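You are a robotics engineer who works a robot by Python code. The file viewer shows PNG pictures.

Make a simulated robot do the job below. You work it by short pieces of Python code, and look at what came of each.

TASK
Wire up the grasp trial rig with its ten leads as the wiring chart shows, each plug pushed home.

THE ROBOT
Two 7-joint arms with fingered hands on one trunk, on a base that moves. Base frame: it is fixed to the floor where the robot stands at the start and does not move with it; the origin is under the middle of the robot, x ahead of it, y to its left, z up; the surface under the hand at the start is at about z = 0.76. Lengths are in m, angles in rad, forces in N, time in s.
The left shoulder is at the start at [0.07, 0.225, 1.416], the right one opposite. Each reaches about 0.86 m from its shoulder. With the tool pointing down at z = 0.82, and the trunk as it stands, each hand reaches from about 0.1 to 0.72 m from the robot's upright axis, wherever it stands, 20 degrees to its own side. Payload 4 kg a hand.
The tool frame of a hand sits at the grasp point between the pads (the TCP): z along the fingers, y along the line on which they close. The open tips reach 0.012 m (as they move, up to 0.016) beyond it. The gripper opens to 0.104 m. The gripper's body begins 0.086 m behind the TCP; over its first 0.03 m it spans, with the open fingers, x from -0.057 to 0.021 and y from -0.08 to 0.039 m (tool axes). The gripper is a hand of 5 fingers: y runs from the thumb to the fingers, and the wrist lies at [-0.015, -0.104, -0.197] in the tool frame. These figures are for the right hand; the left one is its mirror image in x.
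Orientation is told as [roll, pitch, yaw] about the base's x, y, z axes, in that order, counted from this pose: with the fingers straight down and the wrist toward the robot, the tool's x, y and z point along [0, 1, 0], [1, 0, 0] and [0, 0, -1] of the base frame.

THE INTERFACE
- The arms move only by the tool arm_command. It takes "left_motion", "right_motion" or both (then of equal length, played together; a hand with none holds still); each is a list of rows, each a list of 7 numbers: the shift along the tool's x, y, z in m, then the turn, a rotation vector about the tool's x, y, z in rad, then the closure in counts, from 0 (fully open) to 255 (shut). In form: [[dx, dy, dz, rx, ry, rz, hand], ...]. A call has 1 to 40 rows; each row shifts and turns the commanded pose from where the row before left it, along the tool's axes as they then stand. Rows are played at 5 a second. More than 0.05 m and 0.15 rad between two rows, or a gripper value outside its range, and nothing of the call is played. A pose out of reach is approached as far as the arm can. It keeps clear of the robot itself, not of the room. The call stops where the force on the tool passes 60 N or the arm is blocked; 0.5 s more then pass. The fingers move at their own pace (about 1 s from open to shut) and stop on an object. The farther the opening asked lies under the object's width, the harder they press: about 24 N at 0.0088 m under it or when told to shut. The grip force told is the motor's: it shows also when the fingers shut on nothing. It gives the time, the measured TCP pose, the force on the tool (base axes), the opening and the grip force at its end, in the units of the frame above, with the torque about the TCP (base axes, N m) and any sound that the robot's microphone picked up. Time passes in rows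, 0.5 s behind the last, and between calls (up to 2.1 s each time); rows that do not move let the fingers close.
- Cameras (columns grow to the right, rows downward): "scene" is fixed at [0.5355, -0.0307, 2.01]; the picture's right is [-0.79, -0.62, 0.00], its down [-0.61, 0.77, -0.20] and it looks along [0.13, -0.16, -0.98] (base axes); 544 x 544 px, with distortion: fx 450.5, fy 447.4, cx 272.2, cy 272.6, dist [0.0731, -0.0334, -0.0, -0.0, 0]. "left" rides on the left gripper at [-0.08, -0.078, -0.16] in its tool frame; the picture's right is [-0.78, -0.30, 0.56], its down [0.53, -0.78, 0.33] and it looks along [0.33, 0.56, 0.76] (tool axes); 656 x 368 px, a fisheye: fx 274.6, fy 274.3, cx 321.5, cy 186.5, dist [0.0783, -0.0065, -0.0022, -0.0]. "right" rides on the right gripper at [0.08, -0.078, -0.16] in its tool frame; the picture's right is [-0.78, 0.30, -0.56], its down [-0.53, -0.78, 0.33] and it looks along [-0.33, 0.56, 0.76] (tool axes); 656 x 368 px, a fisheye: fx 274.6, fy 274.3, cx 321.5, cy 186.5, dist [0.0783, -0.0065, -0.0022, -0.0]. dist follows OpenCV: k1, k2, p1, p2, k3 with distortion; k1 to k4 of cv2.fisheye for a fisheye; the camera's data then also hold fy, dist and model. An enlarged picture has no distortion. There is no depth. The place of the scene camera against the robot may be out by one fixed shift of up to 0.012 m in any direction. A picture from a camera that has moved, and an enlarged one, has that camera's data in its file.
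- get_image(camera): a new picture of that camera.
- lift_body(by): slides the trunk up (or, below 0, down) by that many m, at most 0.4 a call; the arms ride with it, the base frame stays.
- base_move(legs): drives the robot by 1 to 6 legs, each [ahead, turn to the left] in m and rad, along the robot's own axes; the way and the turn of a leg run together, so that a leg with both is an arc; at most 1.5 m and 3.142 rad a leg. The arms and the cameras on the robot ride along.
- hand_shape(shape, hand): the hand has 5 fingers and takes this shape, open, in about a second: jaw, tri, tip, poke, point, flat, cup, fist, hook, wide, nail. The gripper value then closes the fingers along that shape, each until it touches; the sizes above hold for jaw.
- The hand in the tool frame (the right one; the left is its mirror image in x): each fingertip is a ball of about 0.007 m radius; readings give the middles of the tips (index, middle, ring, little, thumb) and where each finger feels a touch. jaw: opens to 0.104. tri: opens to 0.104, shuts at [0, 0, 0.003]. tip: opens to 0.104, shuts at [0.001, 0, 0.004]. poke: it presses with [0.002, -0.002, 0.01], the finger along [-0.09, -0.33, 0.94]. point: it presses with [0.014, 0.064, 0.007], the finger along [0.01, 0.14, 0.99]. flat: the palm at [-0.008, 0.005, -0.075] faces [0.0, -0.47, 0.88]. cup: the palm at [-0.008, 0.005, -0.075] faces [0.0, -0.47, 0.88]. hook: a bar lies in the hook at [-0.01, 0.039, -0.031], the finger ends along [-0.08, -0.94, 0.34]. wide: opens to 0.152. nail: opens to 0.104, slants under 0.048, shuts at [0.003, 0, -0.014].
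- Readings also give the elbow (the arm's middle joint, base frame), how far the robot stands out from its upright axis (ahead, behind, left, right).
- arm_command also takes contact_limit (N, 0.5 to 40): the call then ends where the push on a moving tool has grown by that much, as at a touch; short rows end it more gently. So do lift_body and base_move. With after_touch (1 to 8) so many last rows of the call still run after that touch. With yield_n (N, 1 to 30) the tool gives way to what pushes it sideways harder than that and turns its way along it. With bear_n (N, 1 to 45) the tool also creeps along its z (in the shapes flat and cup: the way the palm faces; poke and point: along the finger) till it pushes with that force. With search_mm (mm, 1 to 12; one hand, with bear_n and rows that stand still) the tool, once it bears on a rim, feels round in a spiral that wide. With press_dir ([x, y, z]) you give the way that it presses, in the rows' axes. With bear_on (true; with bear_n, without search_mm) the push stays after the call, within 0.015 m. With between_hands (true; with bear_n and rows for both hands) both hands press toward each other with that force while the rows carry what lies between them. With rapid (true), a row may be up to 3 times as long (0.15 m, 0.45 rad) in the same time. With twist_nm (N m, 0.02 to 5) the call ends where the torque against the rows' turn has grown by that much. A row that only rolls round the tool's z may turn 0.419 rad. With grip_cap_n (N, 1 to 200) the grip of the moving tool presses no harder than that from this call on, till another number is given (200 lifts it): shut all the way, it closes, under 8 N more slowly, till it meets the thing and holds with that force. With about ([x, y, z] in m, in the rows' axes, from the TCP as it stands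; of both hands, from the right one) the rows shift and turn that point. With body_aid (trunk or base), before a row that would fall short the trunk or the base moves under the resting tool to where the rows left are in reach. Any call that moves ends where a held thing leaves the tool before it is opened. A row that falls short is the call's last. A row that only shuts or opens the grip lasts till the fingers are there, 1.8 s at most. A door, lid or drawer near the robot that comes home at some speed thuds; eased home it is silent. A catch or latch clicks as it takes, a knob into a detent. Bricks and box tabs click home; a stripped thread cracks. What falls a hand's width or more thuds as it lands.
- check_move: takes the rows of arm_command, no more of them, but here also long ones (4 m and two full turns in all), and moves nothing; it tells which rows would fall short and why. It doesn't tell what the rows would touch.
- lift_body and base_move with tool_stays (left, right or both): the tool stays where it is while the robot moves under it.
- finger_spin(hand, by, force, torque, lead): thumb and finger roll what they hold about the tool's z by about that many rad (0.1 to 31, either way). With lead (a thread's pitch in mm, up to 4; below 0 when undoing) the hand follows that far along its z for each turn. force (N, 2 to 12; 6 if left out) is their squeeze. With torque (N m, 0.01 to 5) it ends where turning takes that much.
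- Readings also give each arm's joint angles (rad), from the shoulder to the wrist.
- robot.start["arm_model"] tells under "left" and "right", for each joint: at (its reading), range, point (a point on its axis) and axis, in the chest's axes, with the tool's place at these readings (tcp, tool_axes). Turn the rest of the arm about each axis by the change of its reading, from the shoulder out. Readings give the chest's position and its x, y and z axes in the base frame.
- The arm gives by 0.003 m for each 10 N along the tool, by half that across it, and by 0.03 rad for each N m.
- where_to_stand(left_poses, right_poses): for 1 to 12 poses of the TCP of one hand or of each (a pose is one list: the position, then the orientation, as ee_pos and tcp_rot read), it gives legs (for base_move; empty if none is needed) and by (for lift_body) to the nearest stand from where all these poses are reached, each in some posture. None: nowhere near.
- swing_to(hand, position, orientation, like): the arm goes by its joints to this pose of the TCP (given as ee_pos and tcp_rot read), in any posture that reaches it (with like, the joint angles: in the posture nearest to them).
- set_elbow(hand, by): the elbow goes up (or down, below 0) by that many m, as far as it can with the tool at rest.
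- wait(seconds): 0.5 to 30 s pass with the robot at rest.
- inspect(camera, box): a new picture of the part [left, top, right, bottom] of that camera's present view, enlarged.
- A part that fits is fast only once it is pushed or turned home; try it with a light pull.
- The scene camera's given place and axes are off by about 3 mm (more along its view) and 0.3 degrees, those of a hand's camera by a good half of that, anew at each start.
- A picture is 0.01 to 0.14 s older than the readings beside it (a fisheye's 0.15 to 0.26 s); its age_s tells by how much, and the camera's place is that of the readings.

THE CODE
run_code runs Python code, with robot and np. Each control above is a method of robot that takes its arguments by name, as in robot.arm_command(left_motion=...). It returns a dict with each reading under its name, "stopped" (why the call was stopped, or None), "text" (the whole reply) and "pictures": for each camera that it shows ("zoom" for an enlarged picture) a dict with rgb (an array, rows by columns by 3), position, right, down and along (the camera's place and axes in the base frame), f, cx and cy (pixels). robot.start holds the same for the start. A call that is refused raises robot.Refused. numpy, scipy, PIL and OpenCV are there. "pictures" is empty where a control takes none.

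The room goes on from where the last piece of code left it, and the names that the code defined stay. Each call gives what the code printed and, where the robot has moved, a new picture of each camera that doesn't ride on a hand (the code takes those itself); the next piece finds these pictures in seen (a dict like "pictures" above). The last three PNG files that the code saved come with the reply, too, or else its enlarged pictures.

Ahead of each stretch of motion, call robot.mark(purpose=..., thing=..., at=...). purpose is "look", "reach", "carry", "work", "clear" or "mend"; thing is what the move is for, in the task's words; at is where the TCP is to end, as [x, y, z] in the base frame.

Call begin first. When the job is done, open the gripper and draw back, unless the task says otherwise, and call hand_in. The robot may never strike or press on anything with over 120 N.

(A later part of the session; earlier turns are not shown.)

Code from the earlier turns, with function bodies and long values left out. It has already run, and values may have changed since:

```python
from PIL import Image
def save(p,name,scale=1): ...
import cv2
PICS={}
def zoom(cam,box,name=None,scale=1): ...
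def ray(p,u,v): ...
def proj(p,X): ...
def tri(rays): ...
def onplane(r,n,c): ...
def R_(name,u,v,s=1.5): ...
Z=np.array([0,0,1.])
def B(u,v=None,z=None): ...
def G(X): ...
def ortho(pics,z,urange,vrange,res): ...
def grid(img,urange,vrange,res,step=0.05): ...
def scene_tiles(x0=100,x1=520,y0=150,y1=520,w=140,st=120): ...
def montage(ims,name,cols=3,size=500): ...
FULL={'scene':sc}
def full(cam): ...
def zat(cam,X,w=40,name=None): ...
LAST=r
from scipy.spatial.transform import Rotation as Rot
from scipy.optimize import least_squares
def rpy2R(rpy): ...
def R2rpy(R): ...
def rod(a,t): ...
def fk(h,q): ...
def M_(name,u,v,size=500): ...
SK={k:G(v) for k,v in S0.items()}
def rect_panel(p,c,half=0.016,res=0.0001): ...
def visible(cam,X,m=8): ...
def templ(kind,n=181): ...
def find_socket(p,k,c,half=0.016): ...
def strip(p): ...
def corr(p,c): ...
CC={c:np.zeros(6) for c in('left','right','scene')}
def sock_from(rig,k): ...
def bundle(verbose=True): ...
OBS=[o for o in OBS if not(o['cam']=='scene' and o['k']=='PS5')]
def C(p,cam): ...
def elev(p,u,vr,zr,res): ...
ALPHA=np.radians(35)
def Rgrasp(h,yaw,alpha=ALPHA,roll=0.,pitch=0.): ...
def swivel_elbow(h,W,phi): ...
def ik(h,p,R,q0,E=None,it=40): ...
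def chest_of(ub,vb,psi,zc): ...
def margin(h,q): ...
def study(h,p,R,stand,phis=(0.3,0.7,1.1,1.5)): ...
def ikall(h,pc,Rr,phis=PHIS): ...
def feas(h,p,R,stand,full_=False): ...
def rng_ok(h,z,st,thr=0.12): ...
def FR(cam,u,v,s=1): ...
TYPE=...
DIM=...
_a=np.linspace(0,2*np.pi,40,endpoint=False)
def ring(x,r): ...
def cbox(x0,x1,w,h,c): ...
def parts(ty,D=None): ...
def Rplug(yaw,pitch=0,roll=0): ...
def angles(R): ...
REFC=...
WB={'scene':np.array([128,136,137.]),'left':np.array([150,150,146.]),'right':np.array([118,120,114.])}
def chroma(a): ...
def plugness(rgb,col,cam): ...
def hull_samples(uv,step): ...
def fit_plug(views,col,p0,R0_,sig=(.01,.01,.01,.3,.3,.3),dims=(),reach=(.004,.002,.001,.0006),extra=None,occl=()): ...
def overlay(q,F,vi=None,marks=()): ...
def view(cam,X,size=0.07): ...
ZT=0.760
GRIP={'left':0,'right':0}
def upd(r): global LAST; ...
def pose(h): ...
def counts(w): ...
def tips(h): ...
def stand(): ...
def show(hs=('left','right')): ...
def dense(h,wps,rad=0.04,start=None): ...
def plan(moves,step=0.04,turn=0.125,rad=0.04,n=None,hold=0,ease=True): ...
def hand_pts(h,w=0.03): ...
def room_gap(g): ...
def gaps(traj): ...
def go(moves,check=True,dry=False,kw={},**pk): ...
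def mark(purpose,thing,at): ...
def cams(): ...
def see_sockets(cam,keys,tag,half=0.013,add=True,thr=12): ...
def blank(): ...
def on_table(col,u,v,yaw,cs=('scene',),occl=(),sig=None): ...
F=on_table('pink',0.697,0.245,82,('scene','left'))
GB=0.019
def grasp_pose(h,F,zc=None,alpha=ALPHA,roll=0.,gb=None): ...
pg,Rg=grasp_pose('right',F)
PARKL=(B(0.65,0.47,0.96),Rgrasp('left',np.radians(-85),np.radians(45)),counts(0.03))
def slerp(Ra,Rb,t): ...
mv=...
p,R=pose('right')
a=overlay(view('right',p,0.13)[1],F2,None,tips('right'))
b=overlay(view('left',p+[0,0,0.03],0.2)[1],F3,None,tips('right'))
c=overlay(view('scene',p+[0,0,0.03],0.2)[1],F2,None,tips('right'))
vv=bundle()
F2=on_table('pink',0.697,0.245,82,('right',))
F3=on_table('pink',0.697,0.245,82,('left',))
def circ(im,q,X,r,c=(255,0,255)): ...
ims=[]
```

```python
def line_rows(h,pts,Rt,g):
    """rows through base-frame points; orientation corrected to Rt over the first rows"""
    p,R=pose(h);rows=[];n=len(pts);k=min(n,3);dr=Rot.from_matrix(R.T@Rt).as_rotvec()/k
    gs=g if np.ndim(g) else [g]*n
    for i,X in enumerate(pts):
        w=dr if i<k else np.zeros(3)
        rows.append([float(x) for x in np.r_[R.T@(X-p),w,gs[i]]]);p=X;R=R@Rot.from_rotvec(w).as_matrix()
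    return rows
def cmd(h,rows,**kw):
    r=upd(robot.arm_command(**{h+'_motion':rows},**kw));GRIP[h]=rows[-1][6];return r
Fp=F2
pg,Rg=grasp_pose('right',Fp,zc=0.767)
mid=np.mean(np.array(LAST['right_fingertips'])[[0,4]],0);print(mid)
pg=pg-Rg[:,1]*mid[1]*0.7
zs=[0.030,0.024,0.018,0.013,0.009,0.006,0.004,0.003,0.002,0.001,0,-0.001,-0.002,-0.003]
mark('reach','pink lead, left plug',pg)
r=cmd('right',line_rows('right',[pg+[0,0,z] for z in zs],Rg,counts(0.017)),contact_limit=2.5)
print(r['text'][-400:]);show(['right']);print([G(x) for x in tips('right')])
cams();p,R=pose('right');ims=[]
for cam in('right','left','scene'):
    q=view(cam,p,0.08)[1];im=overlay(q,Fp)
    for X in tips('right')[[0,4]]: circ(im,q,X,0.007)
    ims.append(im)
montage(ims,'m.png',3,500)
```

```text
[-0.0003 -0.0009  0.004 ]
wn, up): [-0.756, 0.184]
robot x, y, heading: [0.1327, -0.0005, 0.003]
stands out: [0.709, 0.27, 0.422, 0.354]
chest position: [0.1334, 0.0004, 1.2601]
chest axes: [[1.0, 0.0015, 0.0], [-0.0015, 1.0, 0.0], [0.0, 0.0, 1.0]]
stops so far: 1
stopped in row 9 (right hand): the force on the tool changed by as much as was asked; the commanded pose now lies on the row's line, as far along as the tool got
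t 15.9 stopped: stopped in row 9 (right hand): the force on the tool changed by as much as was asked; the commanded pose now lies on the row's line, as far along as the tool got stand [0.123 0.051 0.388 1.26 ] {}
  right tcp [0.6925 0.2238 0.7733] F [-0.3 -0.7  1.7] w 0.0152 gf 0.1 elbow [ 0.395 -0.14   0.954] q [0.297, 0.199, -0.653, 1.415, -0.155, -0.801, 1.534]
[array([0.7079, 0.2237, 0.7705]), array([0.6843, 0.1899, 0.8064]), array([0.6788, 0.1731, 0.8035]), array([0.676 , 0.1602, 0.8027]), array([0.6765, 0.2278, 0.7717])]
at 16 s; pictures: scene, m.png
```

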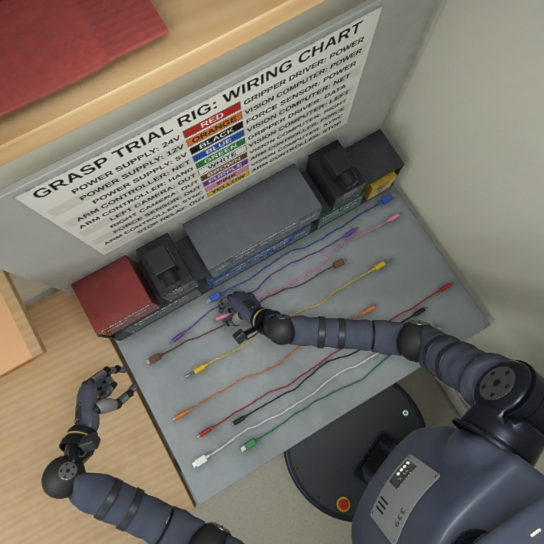

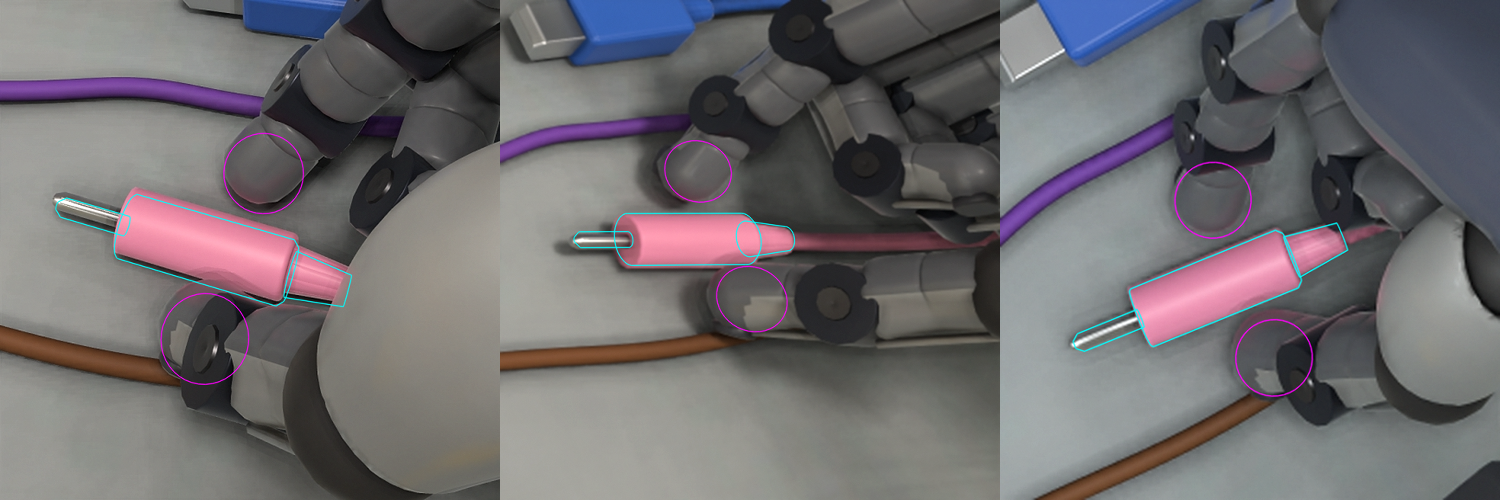

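```python
p,R=pose('right');y=Rg[:,1]
pts=[p+y*0.002+[0,0,0.0003],p+y*0.004]+[p+y*0.004+[0,0,-z] for z in(0.001,0.002,0.003,0.004,0.005,0.006)]
r=cmd('right',line_rows('right',pts,Rg,GRIP['right']),contact_limit=2.5)
show(['right']);print([G(x) for x in tips('right')[[0,4]]])
cams();p,R=pose('right');ims=[]
for cam in('right','left','scene'):
    q=view(cam,p,0.08)[1];im=overlay(q,Fp)
    for X in tips('right')[[0,4]]: circ(im,q,X,0.007)
    ims.append(im)
montage(ims,'m.png',3,500)
```

```text
t 17.6 stopped: stopped in row 6 (right hand): the force on the tool changed by as much as was asked; the commanded pose now lies on the row's line, as far along as the tool got stand [0.123 0.051 0.388 1.26 ] {'right_touch': [[-0.0053, 0.0169, 0.0114], None, None, None, None]}
  right tcp [0.698  0.2256 0.7718] F [-0.3  0.7  0.8] w 0.0164 gf 0.1 elbow [ 0.397 -0.137  0.956] q [0.307, 0.195, -0.649, 1.398, -0.148, -0.792, 1.529]
[array([0.7134, 0.2255, 0.769 ]), array([0.6821, 0.2296, 0.7702])]
at 18 s; pictures: scene, m.png
```

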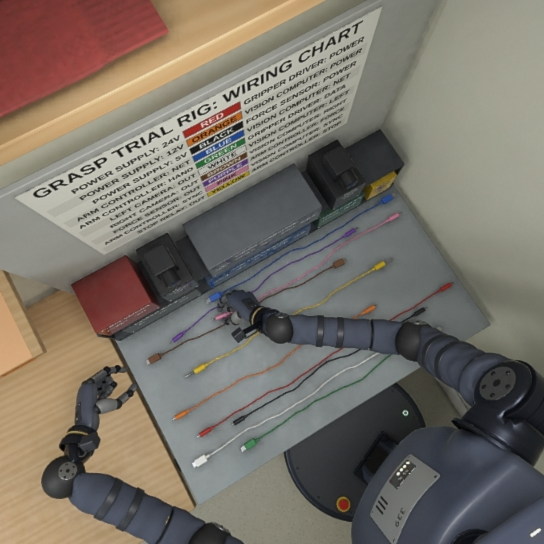

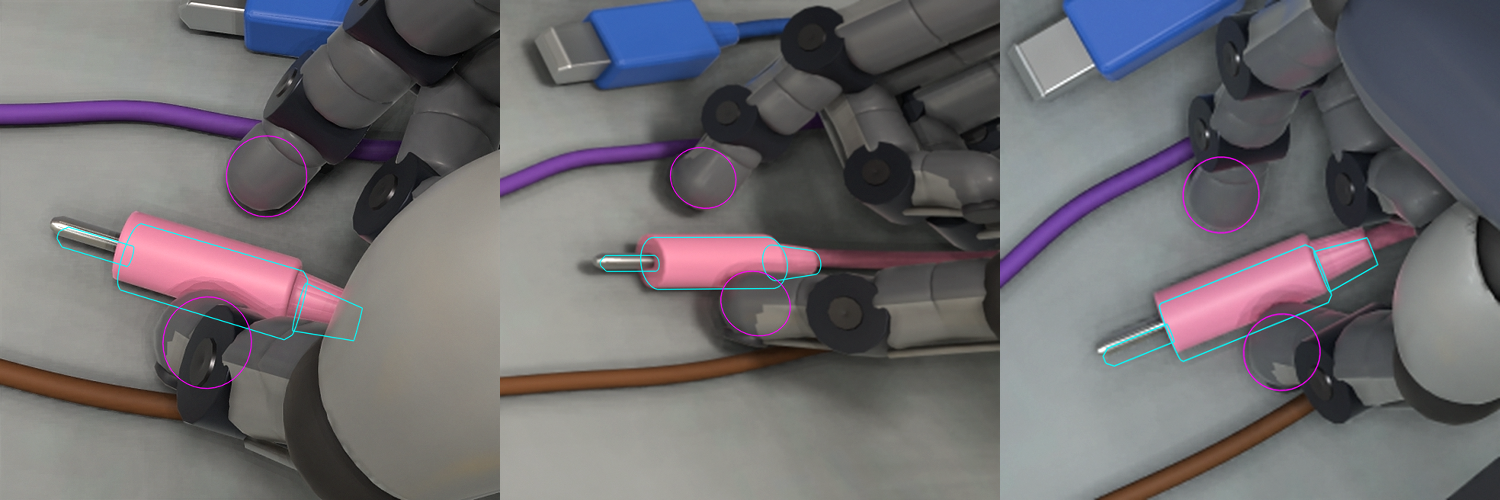

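```python
ZT=0.7595
def look3(h,F=None,size=0.08,X=None,cs=None,px=500):
    cams();p,R=pose(h);ims=[]
    for cam in cs or(h,'left' if h=='right' else 'right','scene'):
        c=p if X is None else X
        if not visible(cam,c,10): continue
        q=view(cam,c,size)[1];ims.append(overlay(q,F))
    montage(ims,'m.png',len(ims),px)
r=cmd('right',[[0,0,0,0,0,0,255],[0,0,0,0,0,0,255]])
show(['right']);print(LAST['right_fingertips'],[G(x) for x in tips('right')[[0,4]]])
look3('right',Fp)
```

```text
t 19.6 stopped: None stand [0.122 0.05  0.388 1.262] {'left_mean force': [-0.02, -0.16, -0.27], 'right_mean force': [-0.08, -0.02, 3.01], 'right_touch': [[-0.0012, 0.0044, 0.009], None, None, None, [-0.0043, -0.0057, 0.0084]]}
  right tcp [0.6978 0.2263 0.7777] F [ 0.4 -0.4  7.5] w 0.0039 gf 20.1 elbow [ 0.395 -0.139  0.955] q [0.305, 0.199, -0.648, 1.41, -0.147, -0.794, 1.529]
[[0.0016, 0.0053, 0.0027], [-0.0088, -0.0034, -0.0551], [-0.0254, -0.0065, -0.063], [-0.0359, -0.007, -0.0673], [0.0021, -0.0047, 0.0005]] [array([0.7034, 0.2285, 0.7764]), array([0.6934, 0.229 , 0.7785])]
at 20 s; pictures: scene, m.png
```

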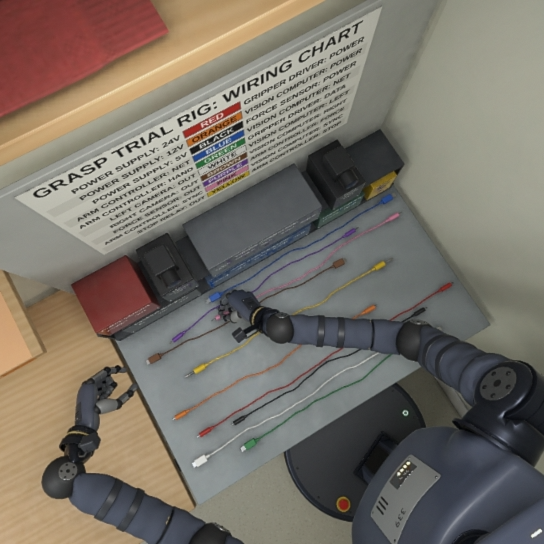

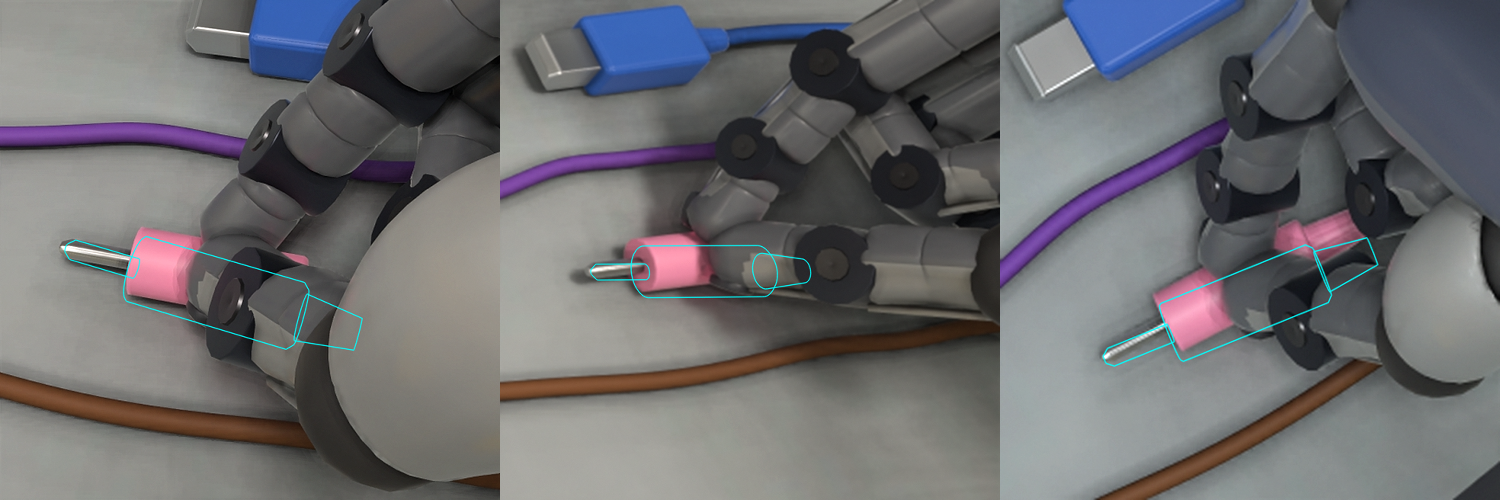

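```python
p,R=pose('right')
mark('mend','pink lead, left plug',p+[0,0,0.025])
cmd('right',line_rows('right',[p+[0,0,z] for z in(0.001,0.004,0.012,0.021,0.025)],Rg,counts(0.02)))
show(['right'])
upd(robot.hand_shape(shape='nail',hand='right'));GRIP['right']=0
print(LAST['right_grip_width'],LAST['right_fingertips'])
cmd('right',[[0,0,0,0,0,0,counts(0.021)]])
show(['right']);print(LAST['right_fingertips'])
cams();p,R=pose('right');ims=[];X=tips('right')[[0,4]].mean(0)
for cam in('right','left','scene'):
    q=view(cam,X,0.09)[1];im=overlay(q,None)
    for X_ in tips('right')[[0,4]]: circ(im,q,X_,0.007)
    ims.append(im)
montage(ims,'m.png',3,600)
```

```text
t 21.0 stopped: None stand [0.122 0.049 0.388 1.26 ] {}
  right tcp [0.6981 0.2241 0.7979] F [-0.6 -0.8  0.3] w 0.0206 gf 0.2 elbow [ 0.403 -0.141  0.956] q [0.321, 0.215, -0.648, 1.48, -0.099, -0.883, 1.485]
0.0972 [[0.0001, 0.0563, 0.0028], [-0.0093, -0.0029, -0.0474], [-0.0245, -0.0063, -0.0552], [-0.0358, -0.0083, -0.0615], [0.0007, -0.0583, 0.0019]]
t 24.0 stopped: None stand [0.122 0.049 0.388 1.26 ] {'left_mean force': [0.02, -0.05, -0.08], 'right_mean force': [0.02, 0.03, -0.13]}
  right tcp [0.698  0.2243 0.7979] F [-0.4  0.8  0.2] w 0.0194 gf 0.2 elbow [ 0.403 -0.141  0.956] q [0.321, 0.215, -0.648, 1.48, -0.099, -0.883, 1.485]
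[[0.0028, 0.0154, -0.0147], [-0.0079, -0.0041, -0.0479], [-0.025, -0.0073, -0.0565], [-0.0358, -0.0083, -0.0615], [0.0028, -0.0175, -0.0158]]
at 24 s; pictures: scene, m.png
```

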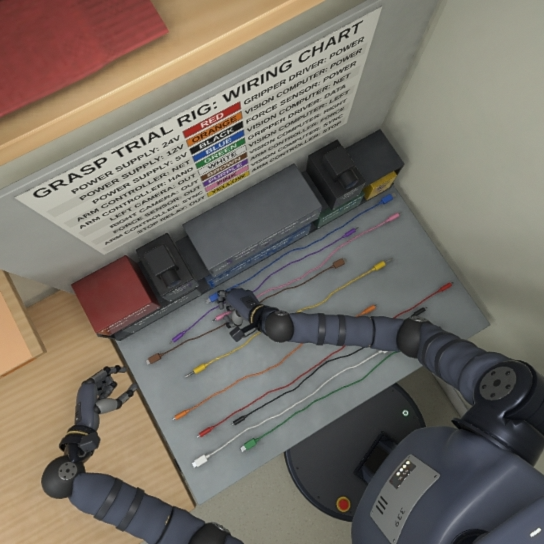

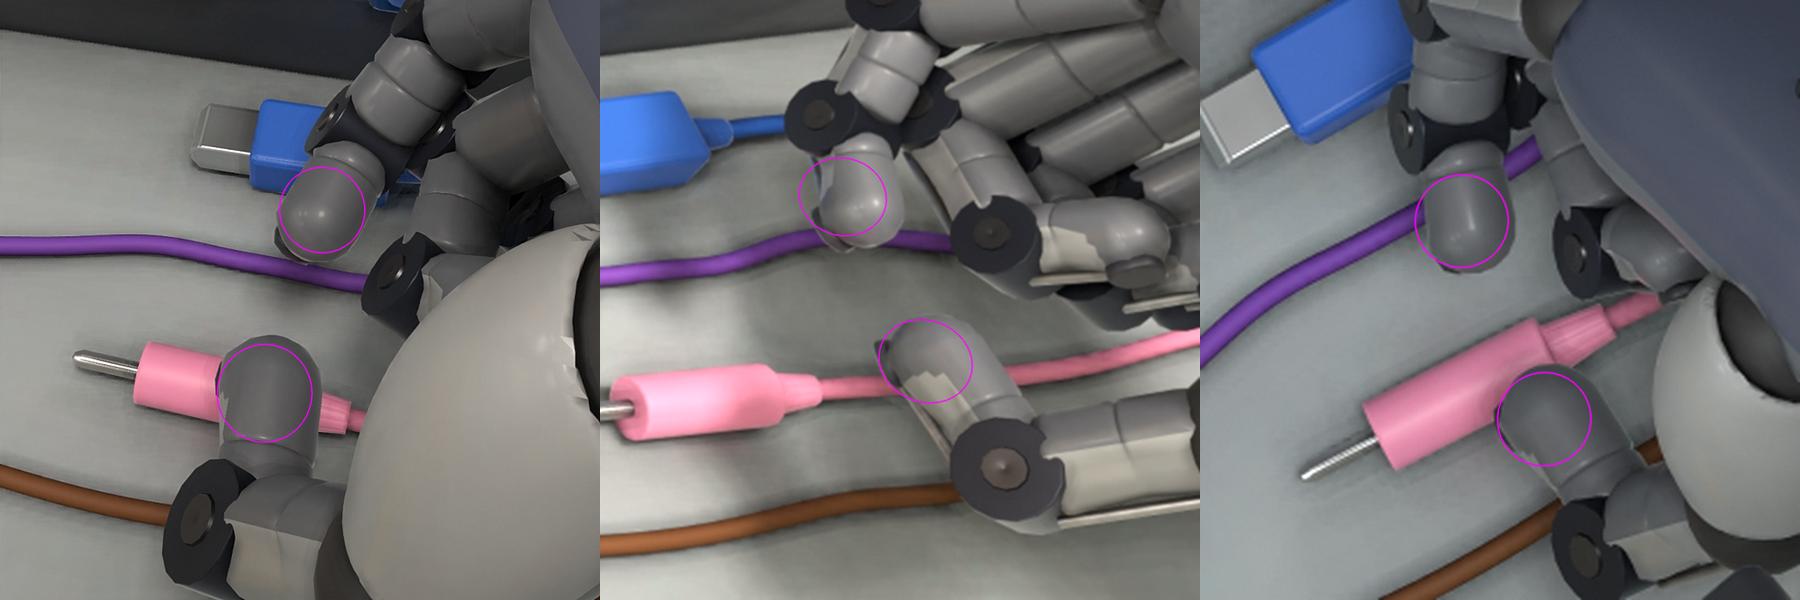

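```python
p,R=pose('right');cam_p=FULL['right']['position']
qs=[view('scene',cam_p,0.09)[1],view('left',cam_p,0.09)[1],view('left',p+R@[-0.025,0.01,-0.05],0.11)[1]]
for i,q in enumerate(qs): PICS['b%d'%i]=q
A=np.stack([FULL['right'][k] for k in('right','down','along')],1)
ims=[]
for q in qs[:2]:
    im=overlay(q,None,marks=[cam_p])
    cs=np.array([[a,b,c] for a in(-.015,.015) for b in(-.015,.015) for c in(-.03,0)])@A.T+cam_p;uv=proj(q,cs)
    for i in range(8):
        for j in(1,2,4):
            if i&j==0: cv2.line(im,tuple(uv[i].astype(int)),tuple(uv[i|j].astype(int)),(0,255,255),1,cv2.LINE_AA)
    ims.append(im)
ims.append(overlay(qs[2],None,marks=tips('right')))
montage(ims,'m.png',3,600)
```

```text
at 24 s; pictures: m.png
```

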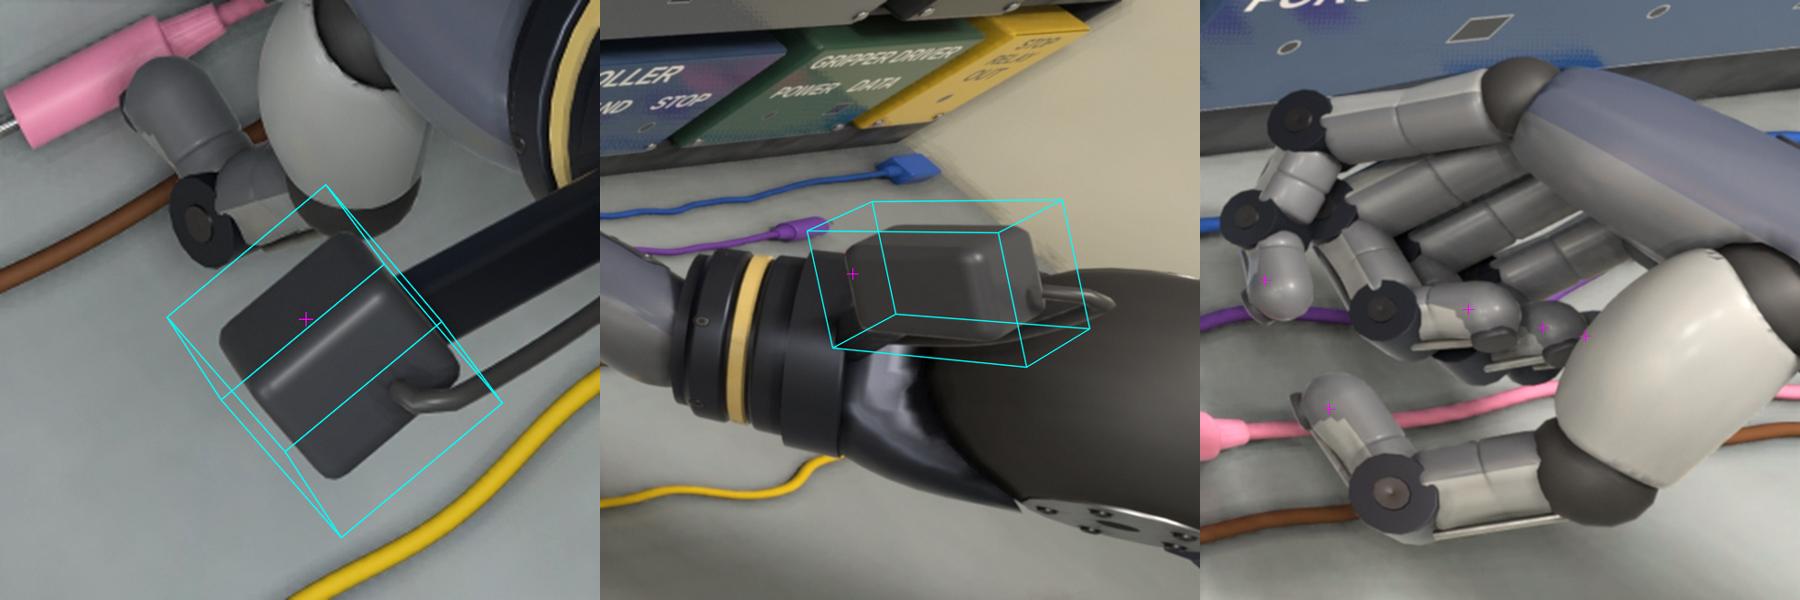

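```python
ALPHA=np.radians(30)
PIN={'right':np.array([0.003,-0.0007,-0.015]),'left':np.array([-0.003,-0.0007,-0.015])}
def occl_of(h):
    p,R=pose(h);T=tips(h);s=1 if h=='right' else -1;o=[]
    for a,d in((T[0],[0,.018,-.008]),(T[4],[0,-.02,-.008])):
        for t in(0,.35,.7,1): o.append((a+R@np.array(d)*t,0.0088))
    o+=[(T[4]+R@[0,-.022,-.02],.011),(T[4]+R@[0,-.022,-.035],.012),(p+R@[0,-.045,-.075],.022)]
    return o
Fp=on_table('pink',0.697,0.2445,76,('right','scene'),occl=occl_of('right'))
def grasp_pose(h,F,zc=None,alpha=None,roll=0.,gb=None):
    yaw=angles(F['R'])[0];R=Rgrasp(h,yaw,ALPHA if alpha is None else alpha,roll);t=B(np.cos(yaw),np.sin(yaw),0)
    c=F['p']-t*(gb or GB);c[2]=zc if zc else ZT+0.008
    return c-R@PIN[h],R
pg,Rg=grasp_pose('right',Fp,gb=0.018);pg=pg+Rg[:,1]*0.001
zs=[0.032,0.026,0.02,0.014,0.009,0.006,0.004,0.003,0.002,0.001,0,-0.001,-0.002,-0.003]
mark('reach','pink lead, left plug',pg)
r=cmd('right',line_rows('right',[pg+[0,0,z] for z in zs],Rg,GRIP['right']),contact_limit=2.5)
show(['right']);print([G(x) for x in tips('right')])
look3('right',Fp,0.09,Fp['p']-Fp['R'][:,0]*0.025,px=560)
```

```text
pink [0.6967 0.2457 0.7658] [87.7 -0.8 -0.1] [43, 102] 0.5
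t 27.5 stopped: stopped in row 12 (right hand): the force on the tool changed by as much as was asked; the commanded pose now lies on the row's line, as far along as the tool got stand [0.122 0.049 0.388 1.26 ] {}
  right tcp [0.6972 0.2327 0.7554] F [0.2 0.3 1.3] w 0.0198 gf 0.0 elbow [ 0.409 -0.129  0.959] q [0.365, 0.188, -0.695, 1.312, -0.079, -0.785, 1.408]
[array([0.7154, 0.2275, 0.768 ]), array([0.6917, 0.2024, 0.7913]), array([0.6877, 0.1831, 0.7896]), array([0.6865, 0.17  , 0.7901]), array([0.6794, 0.2284, 0.7696])]
at 27 s; pictures: scene, m.png
```

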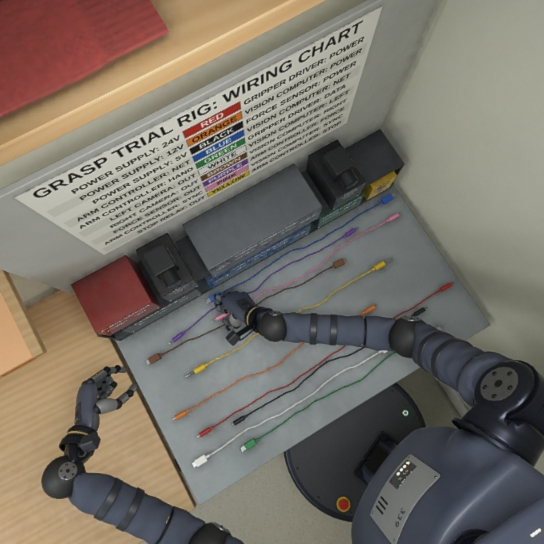

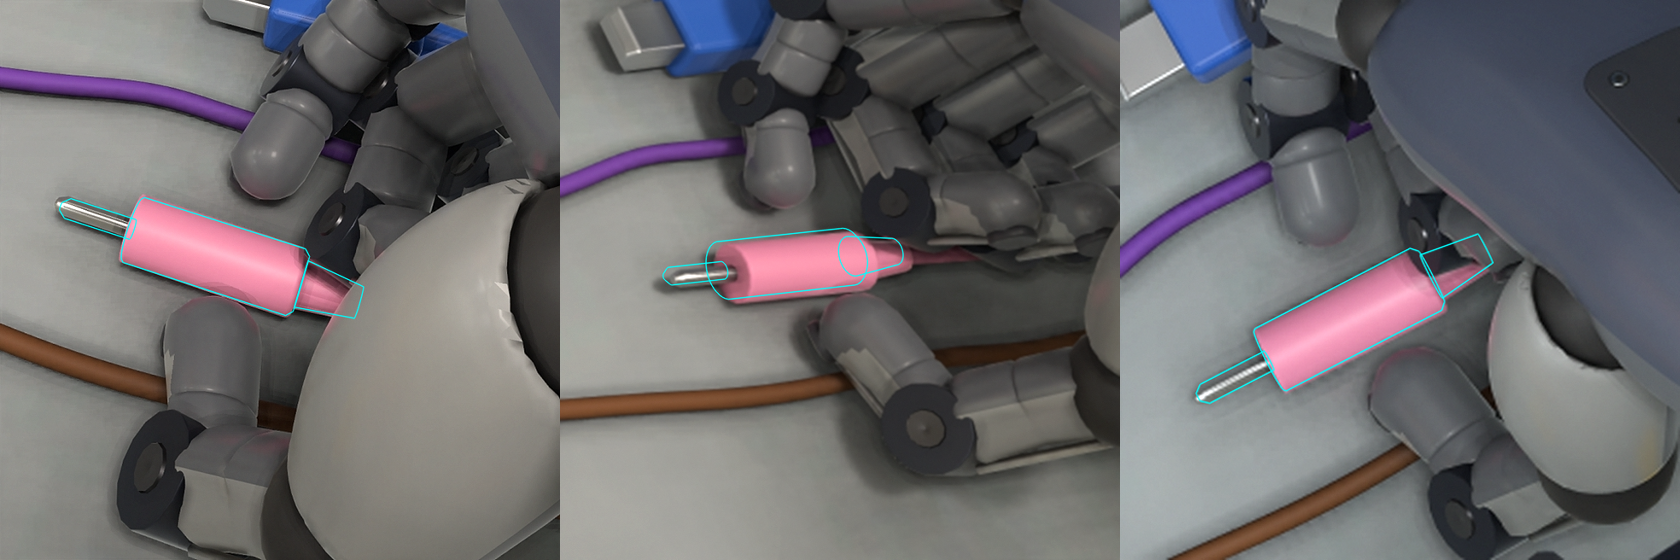

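```python
def tdir(h,d): return [float(x) for x in pose(h)[1].T@np.asarray(d,float)]
g=GRIP['right'];still=lambda g:[0.,0.,0.,0.,0.,0.,float(g)]
r=cmd('right',[still(g),still(g),still(255),still(255)],bear_n=3,press_dir=tdir('right',-Z),grip_cap_n=5)
print(r['text'][-300:]);show(['right']);print(LAST['right_fingertips'],[G(x) for x in tips('right')[[0,4]]])
look3('right',Fp,0.07,Fp['p']-Fp['R'][:,0]*0.015,px=560)
```

```text
l's z of: [1.222, -2.094]
trunk travel left (down, up): [-0.756, 0.184]
robot x, y, heading: [0.1327, -0.0005, 0.003]
stands out: [0.708, 0.27, 0.422, 0.351]
chest position: [0.1325, -0.0009, 1.2606]
chest axes: [[1.0, 0.0015, 0.0003], [-0.0015, 1.0, -0.0001], [-0.0003, 0.0001, 1.0]]
stops so far: 1
t 29.8 stopped: None stand [0.123 0.049 0.388 1.261] {'left_mean force': [0.05, 0.13, -0.1], 'right_mean force': [-0.42, 0.19, 2.43], 'right_touch': [[0.0042, 0.0042, -0.0117], None, None, None, [0.0036, -0.0079, -0.0126]]}
  right tcp [0.6982 0.2328 0.7543] F [-0.5 -0.9  3.1] w 0.0063 gf 5.2 elbow [ 0.414 -0.127  0.962] q [0.365, 0.187, -0.695, 1.309, -0.08, -0.782, 1.41]
[[0.004, 0.0096, -0.0138], [-0.0083, -0.005, -0.0553], [-0.0252, -0.0077, -0.0629], [-0.0359, -0.0067, -0.0669], [0.0022, -0.013, -0.0153]] [array([0.7076, 0.2289, 0.7683]), array([0.6849, 0.2275, 0.7686])]
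at 30 s; pictures: scene, m.png
```

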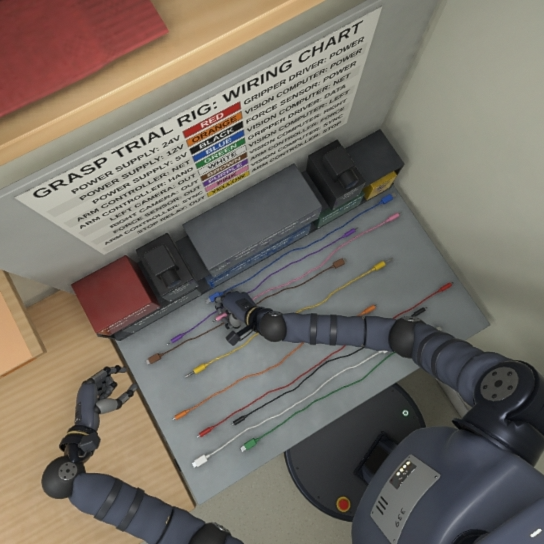

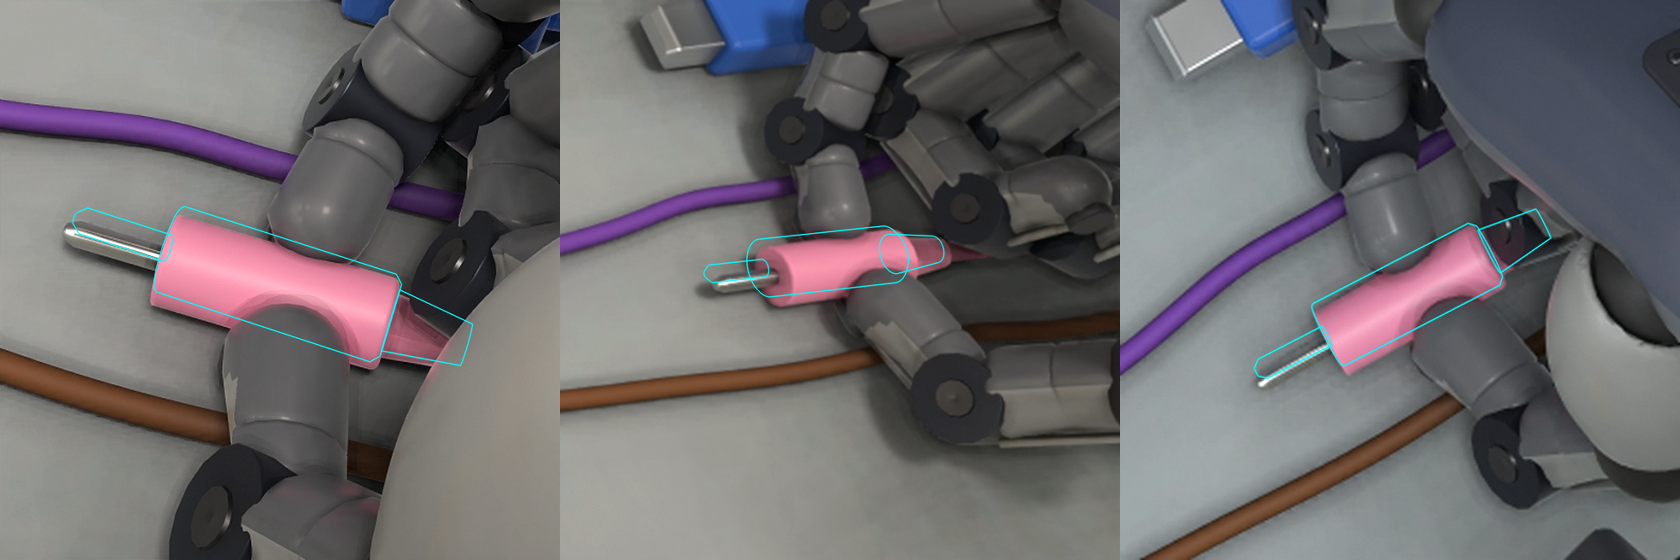

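```python
HELD={}
def set_held(h,F):
    p,R=pose(h);HELD[h]=dict(col=F['col'],p=R.T@(F['p']-p),R=R.T@F['R'])
def held_world(h):
    p,R=pose(h);H=HELD[h];return dict(col=H['col'],p=p+R@H['p'],R=R@H['R'],D=DIM[TYPE[H['col']]])
def in_hand(h,cs=None,sig=(.003,.002,.002,.1,.15,.1),size=0.065,store=True,px=520,reach=(.003,.0015,.0008,.0006)):
    cams();F0=held_world(h);c=F0['p']-F0['R'][:,0]*0.010
    cs=[c_ for c_ in(cs or(h,'scene')) if visible(c_,c,12)];vs=[view(cam,c,size) for cam in cs]
    F=fit_plug(vs,F0['col'],F0['p'],F0['R'],sig=sig,occl=occl_of(h),reach=reach)
    if F is None: print('no fit');montage([overlay(v[1],F0) for v in vs],'m.png',len(vs),px);return None
    p,R=pose(h);ideal=Rgrasp(h,0).T@Rplug(0);d=Rot.from_matrix(ideal.T@R.T@F['R']).as_euler('ZYX')
    ax=ideal.T@(R.T@(F['p']-p)-PIN[h])
    print('in hand: front rel. pinch',(ax*1000).round(1),'yaw,pitch,roll',np.degrees(d*[1,-1,1]).round(1),F['n'],round(F['rms'],2),'sd',(F['sd'][:3]*1000).round(2),np.degrees(F['sd'][3:]).round(1))
    if store: set_held(h,F)
    F['ims']=[overlay(vs[i][1],F,i) for i in range(len(vs))];F['vs']=vs;montage(F['ims'],'m.png',len(vs),px);return F
set_held('right',Fp)
p,R=pose('right');mark('carry','pink lead, left plug',B(0.74,0.06,0.818))
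r=cmd('right',line_rows('right',[p+[0,0,z] for z in(0.004,0.012,0.02,0.028,0.036,0.042)],R,255))
show(['right']);print(LAST['right_fingertips'])
F=in_hand('right',('right','left','scene'))
```

```text
t 31.5 stopped: None stand [0.123 0.05  0.388 1.26 ] {'right_touch': [[0.0026, 0.0043, -0.0124], None, None, None, [0.002, -0.0084, -0.0126]]}
  right tcp [0.6977 0.2327 0.7958] F [-0.8  1.  -0.3] w 0.0062 gf 5.2 elbow [ 0.413 -0.135  0.964] q [0.37, 0.211, -0.679, 1.447, -0.037, -0.908, 1.372]
[[0.004, 0.0096, -0.0138], [-0.0077, -0.0038, -0.0578], [-0.0244, -0.005, -0.0637], [-0.037, -0.0061, -0.0698], [0.0022, -0.013, -0.0153]]
in hand: front rel. pinch [17.6  3.6  1.6] yaw,pitch,roll [ 3.4  6.9 -0.7] [86, 3, 73] 0.43 sd [0.07 0.07 0.18] [5.1 0.9 0.4]
at 31 s; pictures: scene, m.png
```

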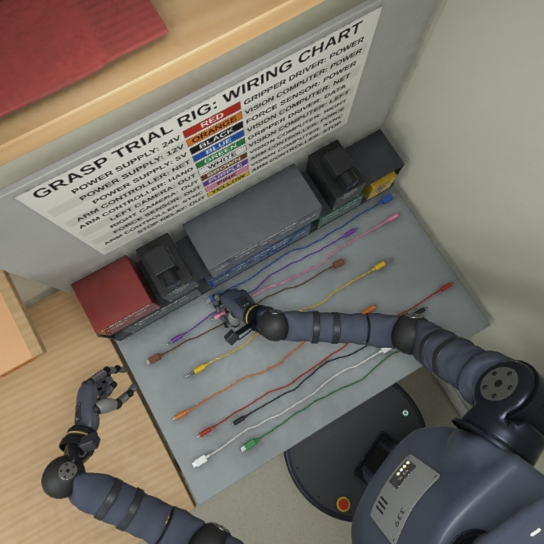

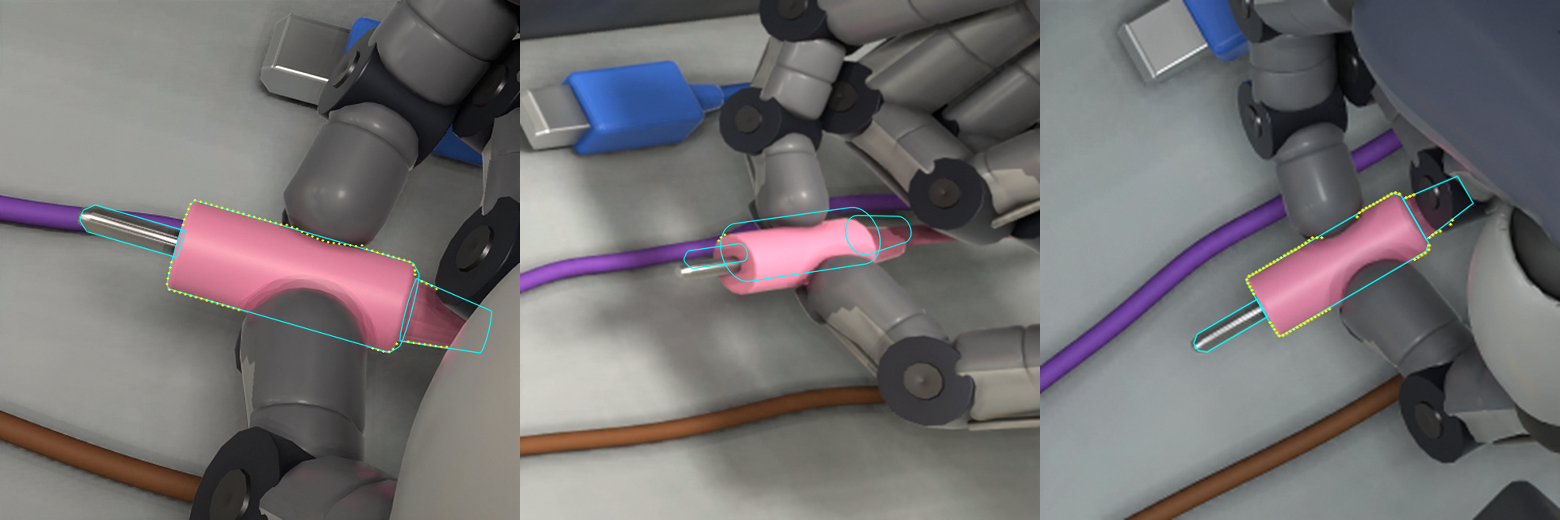

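```python
FILLED=set()
VC={c:np.zeros(6) for c in CC}
def C(p,cam): return corr(p,CC[cam]+VC[cam])
def register(cam,near,nmax=7,thr=None,verbose=True,tag=None,must=None):
    VC[cam]=np.zeros(6);keys=[k for k in sorted(SK,key=lambda k:np.linalg.norm(B(SK[k])-near)) if k not in FILLED and visible(cam,B(SK[k]),12)][:nmax];ob=[]
    for k in keys:
        _,q=view(cam,B(SK[k]),0.05);X,s=find_socket(q,k,SK[k],0.016 if cam!='scene' else 0.018)
        if X is not None and s>(thr or(12 if cam!='scene' else 4.5)):
            raw=strip(q);raw.update({a:FULL[cam][a] for a in('position','right','down','along')});ob.append(dict(cam=cam,k=k,p=raw,uv=proj(q,B(X)),view=tag,d=X-SK[k],s=s))
    if not ob: print(cam,'no sockets');return []
    def err(x,o):
        ro,rd=ray(corr(o['p'],CC[cam]+x),*o['uv']);d=B(SK[o['k']])-ro;return d-(d@rd)*rd
    def res(x): return np.concatenate([err(x,o)/0.00015 for o in ob]+[x[:3]/0.0007,x[3:]/(0.002 if cam!='scene' else 0.0005)])
    x=least_squares(res,np.zeros(6),loss='soft_l1',x_scale=1e-3).x
    ob=[o for o in ob if np.linalg.norm(err(x,o))<0.0006]
    if ob: x=least_squares(res,x,x_scale=1e-3).x;VC[cam]=x
    if verbose: print(cam,'reg',(VC[cam]*1000).round(1),[(o['k'],round(np.linalg.norm(err(x,o))*1000,1)) for o in ob])
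    if tag and cam!='scene': OBS.extend(ob)
    return ob
def cams():
    for c in('scene','left','right'): full(c);VC[c]=np.zeros(6)
def plugness(rgb,col,cam):
    a=cv2.GaussianBlur(rgb.astype(np.float32),(0,0),0.8)*(WB[cam].mean()/WB[cam])
    if col=='white': return np.log(a.min(-1)+10)*1.6
    if col=='black': return -np.log(a.max(-1)+15)*1.1
    c0=chroma(np.array(REFC[col],float)*(WB['scene'].mean()/WB['scene']));c=chroma(a);n=np.linalg.norm(c0)
    al=c@c0/n**2;pe=np.abs(c[...,0]*c0[1]-c[...,1]*c0[0])/n**2
    return np.clip(al-1.5*np.maximum(pe-0.3,0),0,0.8)
def in_hand(h,cs=None,sig=(.003,.002,.002,.1,.15,.1),size=0.065,store=True,px=520,reach=(.003,.0015,.0008,.0006),reg=None,tag=None,marks=()):
    cams();F0=held_world(h);c=F0['p']-F0['R'][:,0]*0.008
    cs=[c_ for c_ in(cs or(h,'scene')) if visible(c_,c,12)]
    if reg is not None:
        for cam in cs: register(cam,reg,tag=tag and cam+tag)
    vs=[view(cam,c,size) for cam in cs]
    F=fit_plug(vs,F0['col'],F0['p'],F0['R'],sig=sig,occl=occl_of(h),reach=reach)
    if F is None: print('no fit');montage([overlay(v[1],F0) for v in vs],'m.png',len(vs),px);return None
    p,R=pose(h);ideal=Rgrasp(h,0).T@Rplug(0);d=Rot.from_matrix(ideal.T@R.T@F['R']).as_euler('ZYX')
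    ax=ideal.T@(R.T@(F['p']-p)-PIN[h])
    print('in hand: front rel. pinch',(ax*1000).round(1),'yaw,pitch,roll',np.degrees(d*[1,-1,1]).round(1),F['n'],round(F['rms'],2),'sd',(F['sd'][:3]*1000).round(2),np.degrees(F['sd'][3:]).round(1))
    if store: set_held(h,F)
    F['ims']=[overlay(vs[i][1],F,i,marks) for i in range(len(vs))];F['vs']=vs;montage(F['ims'],'m.png',len(vs),px);return F
r=cmd('right',[still(255)],grip_cap_n=12)
show(['right']);print(LAST['right_fingertips'])
F=in_hand('right',('right','left','scene'),reg=pose('right')[0],tag='3')
```

```text
t 32.2 stopped: None stand [0.123 0.05  0.388 1.26 ] {'left_mean force': [0.02, -0.28, 0.07], 'right_mean force': [0.04, -0.35, -0.12], 'right_touch': [[0.0048, 0.0026, -0.0096], None, None, None, [0.0054, -0.0083, -0.0087]]}
  right tcp [0.6975 0.2322 0.7959] F [-0.3 -0.9 -0.5] w 0.0052 gf 12.0 elbow [ 0.415 -0.136  0.964] q [0.368, 0.213, -0.679, 1.449, -0.037, -0.908, 1.372]
[[0.0062, 0.0079, -0.0129], [-0.0083, -0.0024, -0.0581], [-0.0244, -0.0056, -0.0654], [-0.037, -0.0061, -0.0698], [0.0022, -0.013, -0.0153]]
right reg [-0.1  0.9  0.  -1.5 -0.   1.1] [('PS24', np.float64(0.0)), ('ANET', np.float64(0.0)), ('PS12', np.float64(0.0)), ('VLEFT', np.float64(0.0)), ('ASYNC', np.float64(0.0)), ('PS5', np.float64(0.0))]
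left reg [-1.2  0.  -0.1 -0.  -1.8  0.5] [('AFORCE', np.float64(0.0)), ('PS24', np.float64(0.1)), ('ANET', np.float64(0.0)), ('PS12', np.float64(0.0)), ('LCAM', np.float64(0.0)), ('VLEFT', np.float64(0.0)), ('ASYNC', np.float64(0.0))]
scene reg [ 0.  -0.  -0.1 -0.  -0.   0.1] [('AFORCE', np.float64(0.0)), ('PS24', np.float64(0.0)), ('ANET', np.float64(0.0)), ('PS12', np.float64(0.0)), ('LCAM', np.float64(0.0)), ('VLEFT', np.float64(0.0)), ('ASYNC', np.float64(0.0))]
in hand: front rel. pinch [19.1  4.2 -3.4] yaw,pitch,roll [ 7.7  4.  -1.1] [71, 63, 63] 0.57 sd [0.06 0.05 0.12] [4.9 0.7 0.3]
at 32 s; pictures: scene, m.png
```

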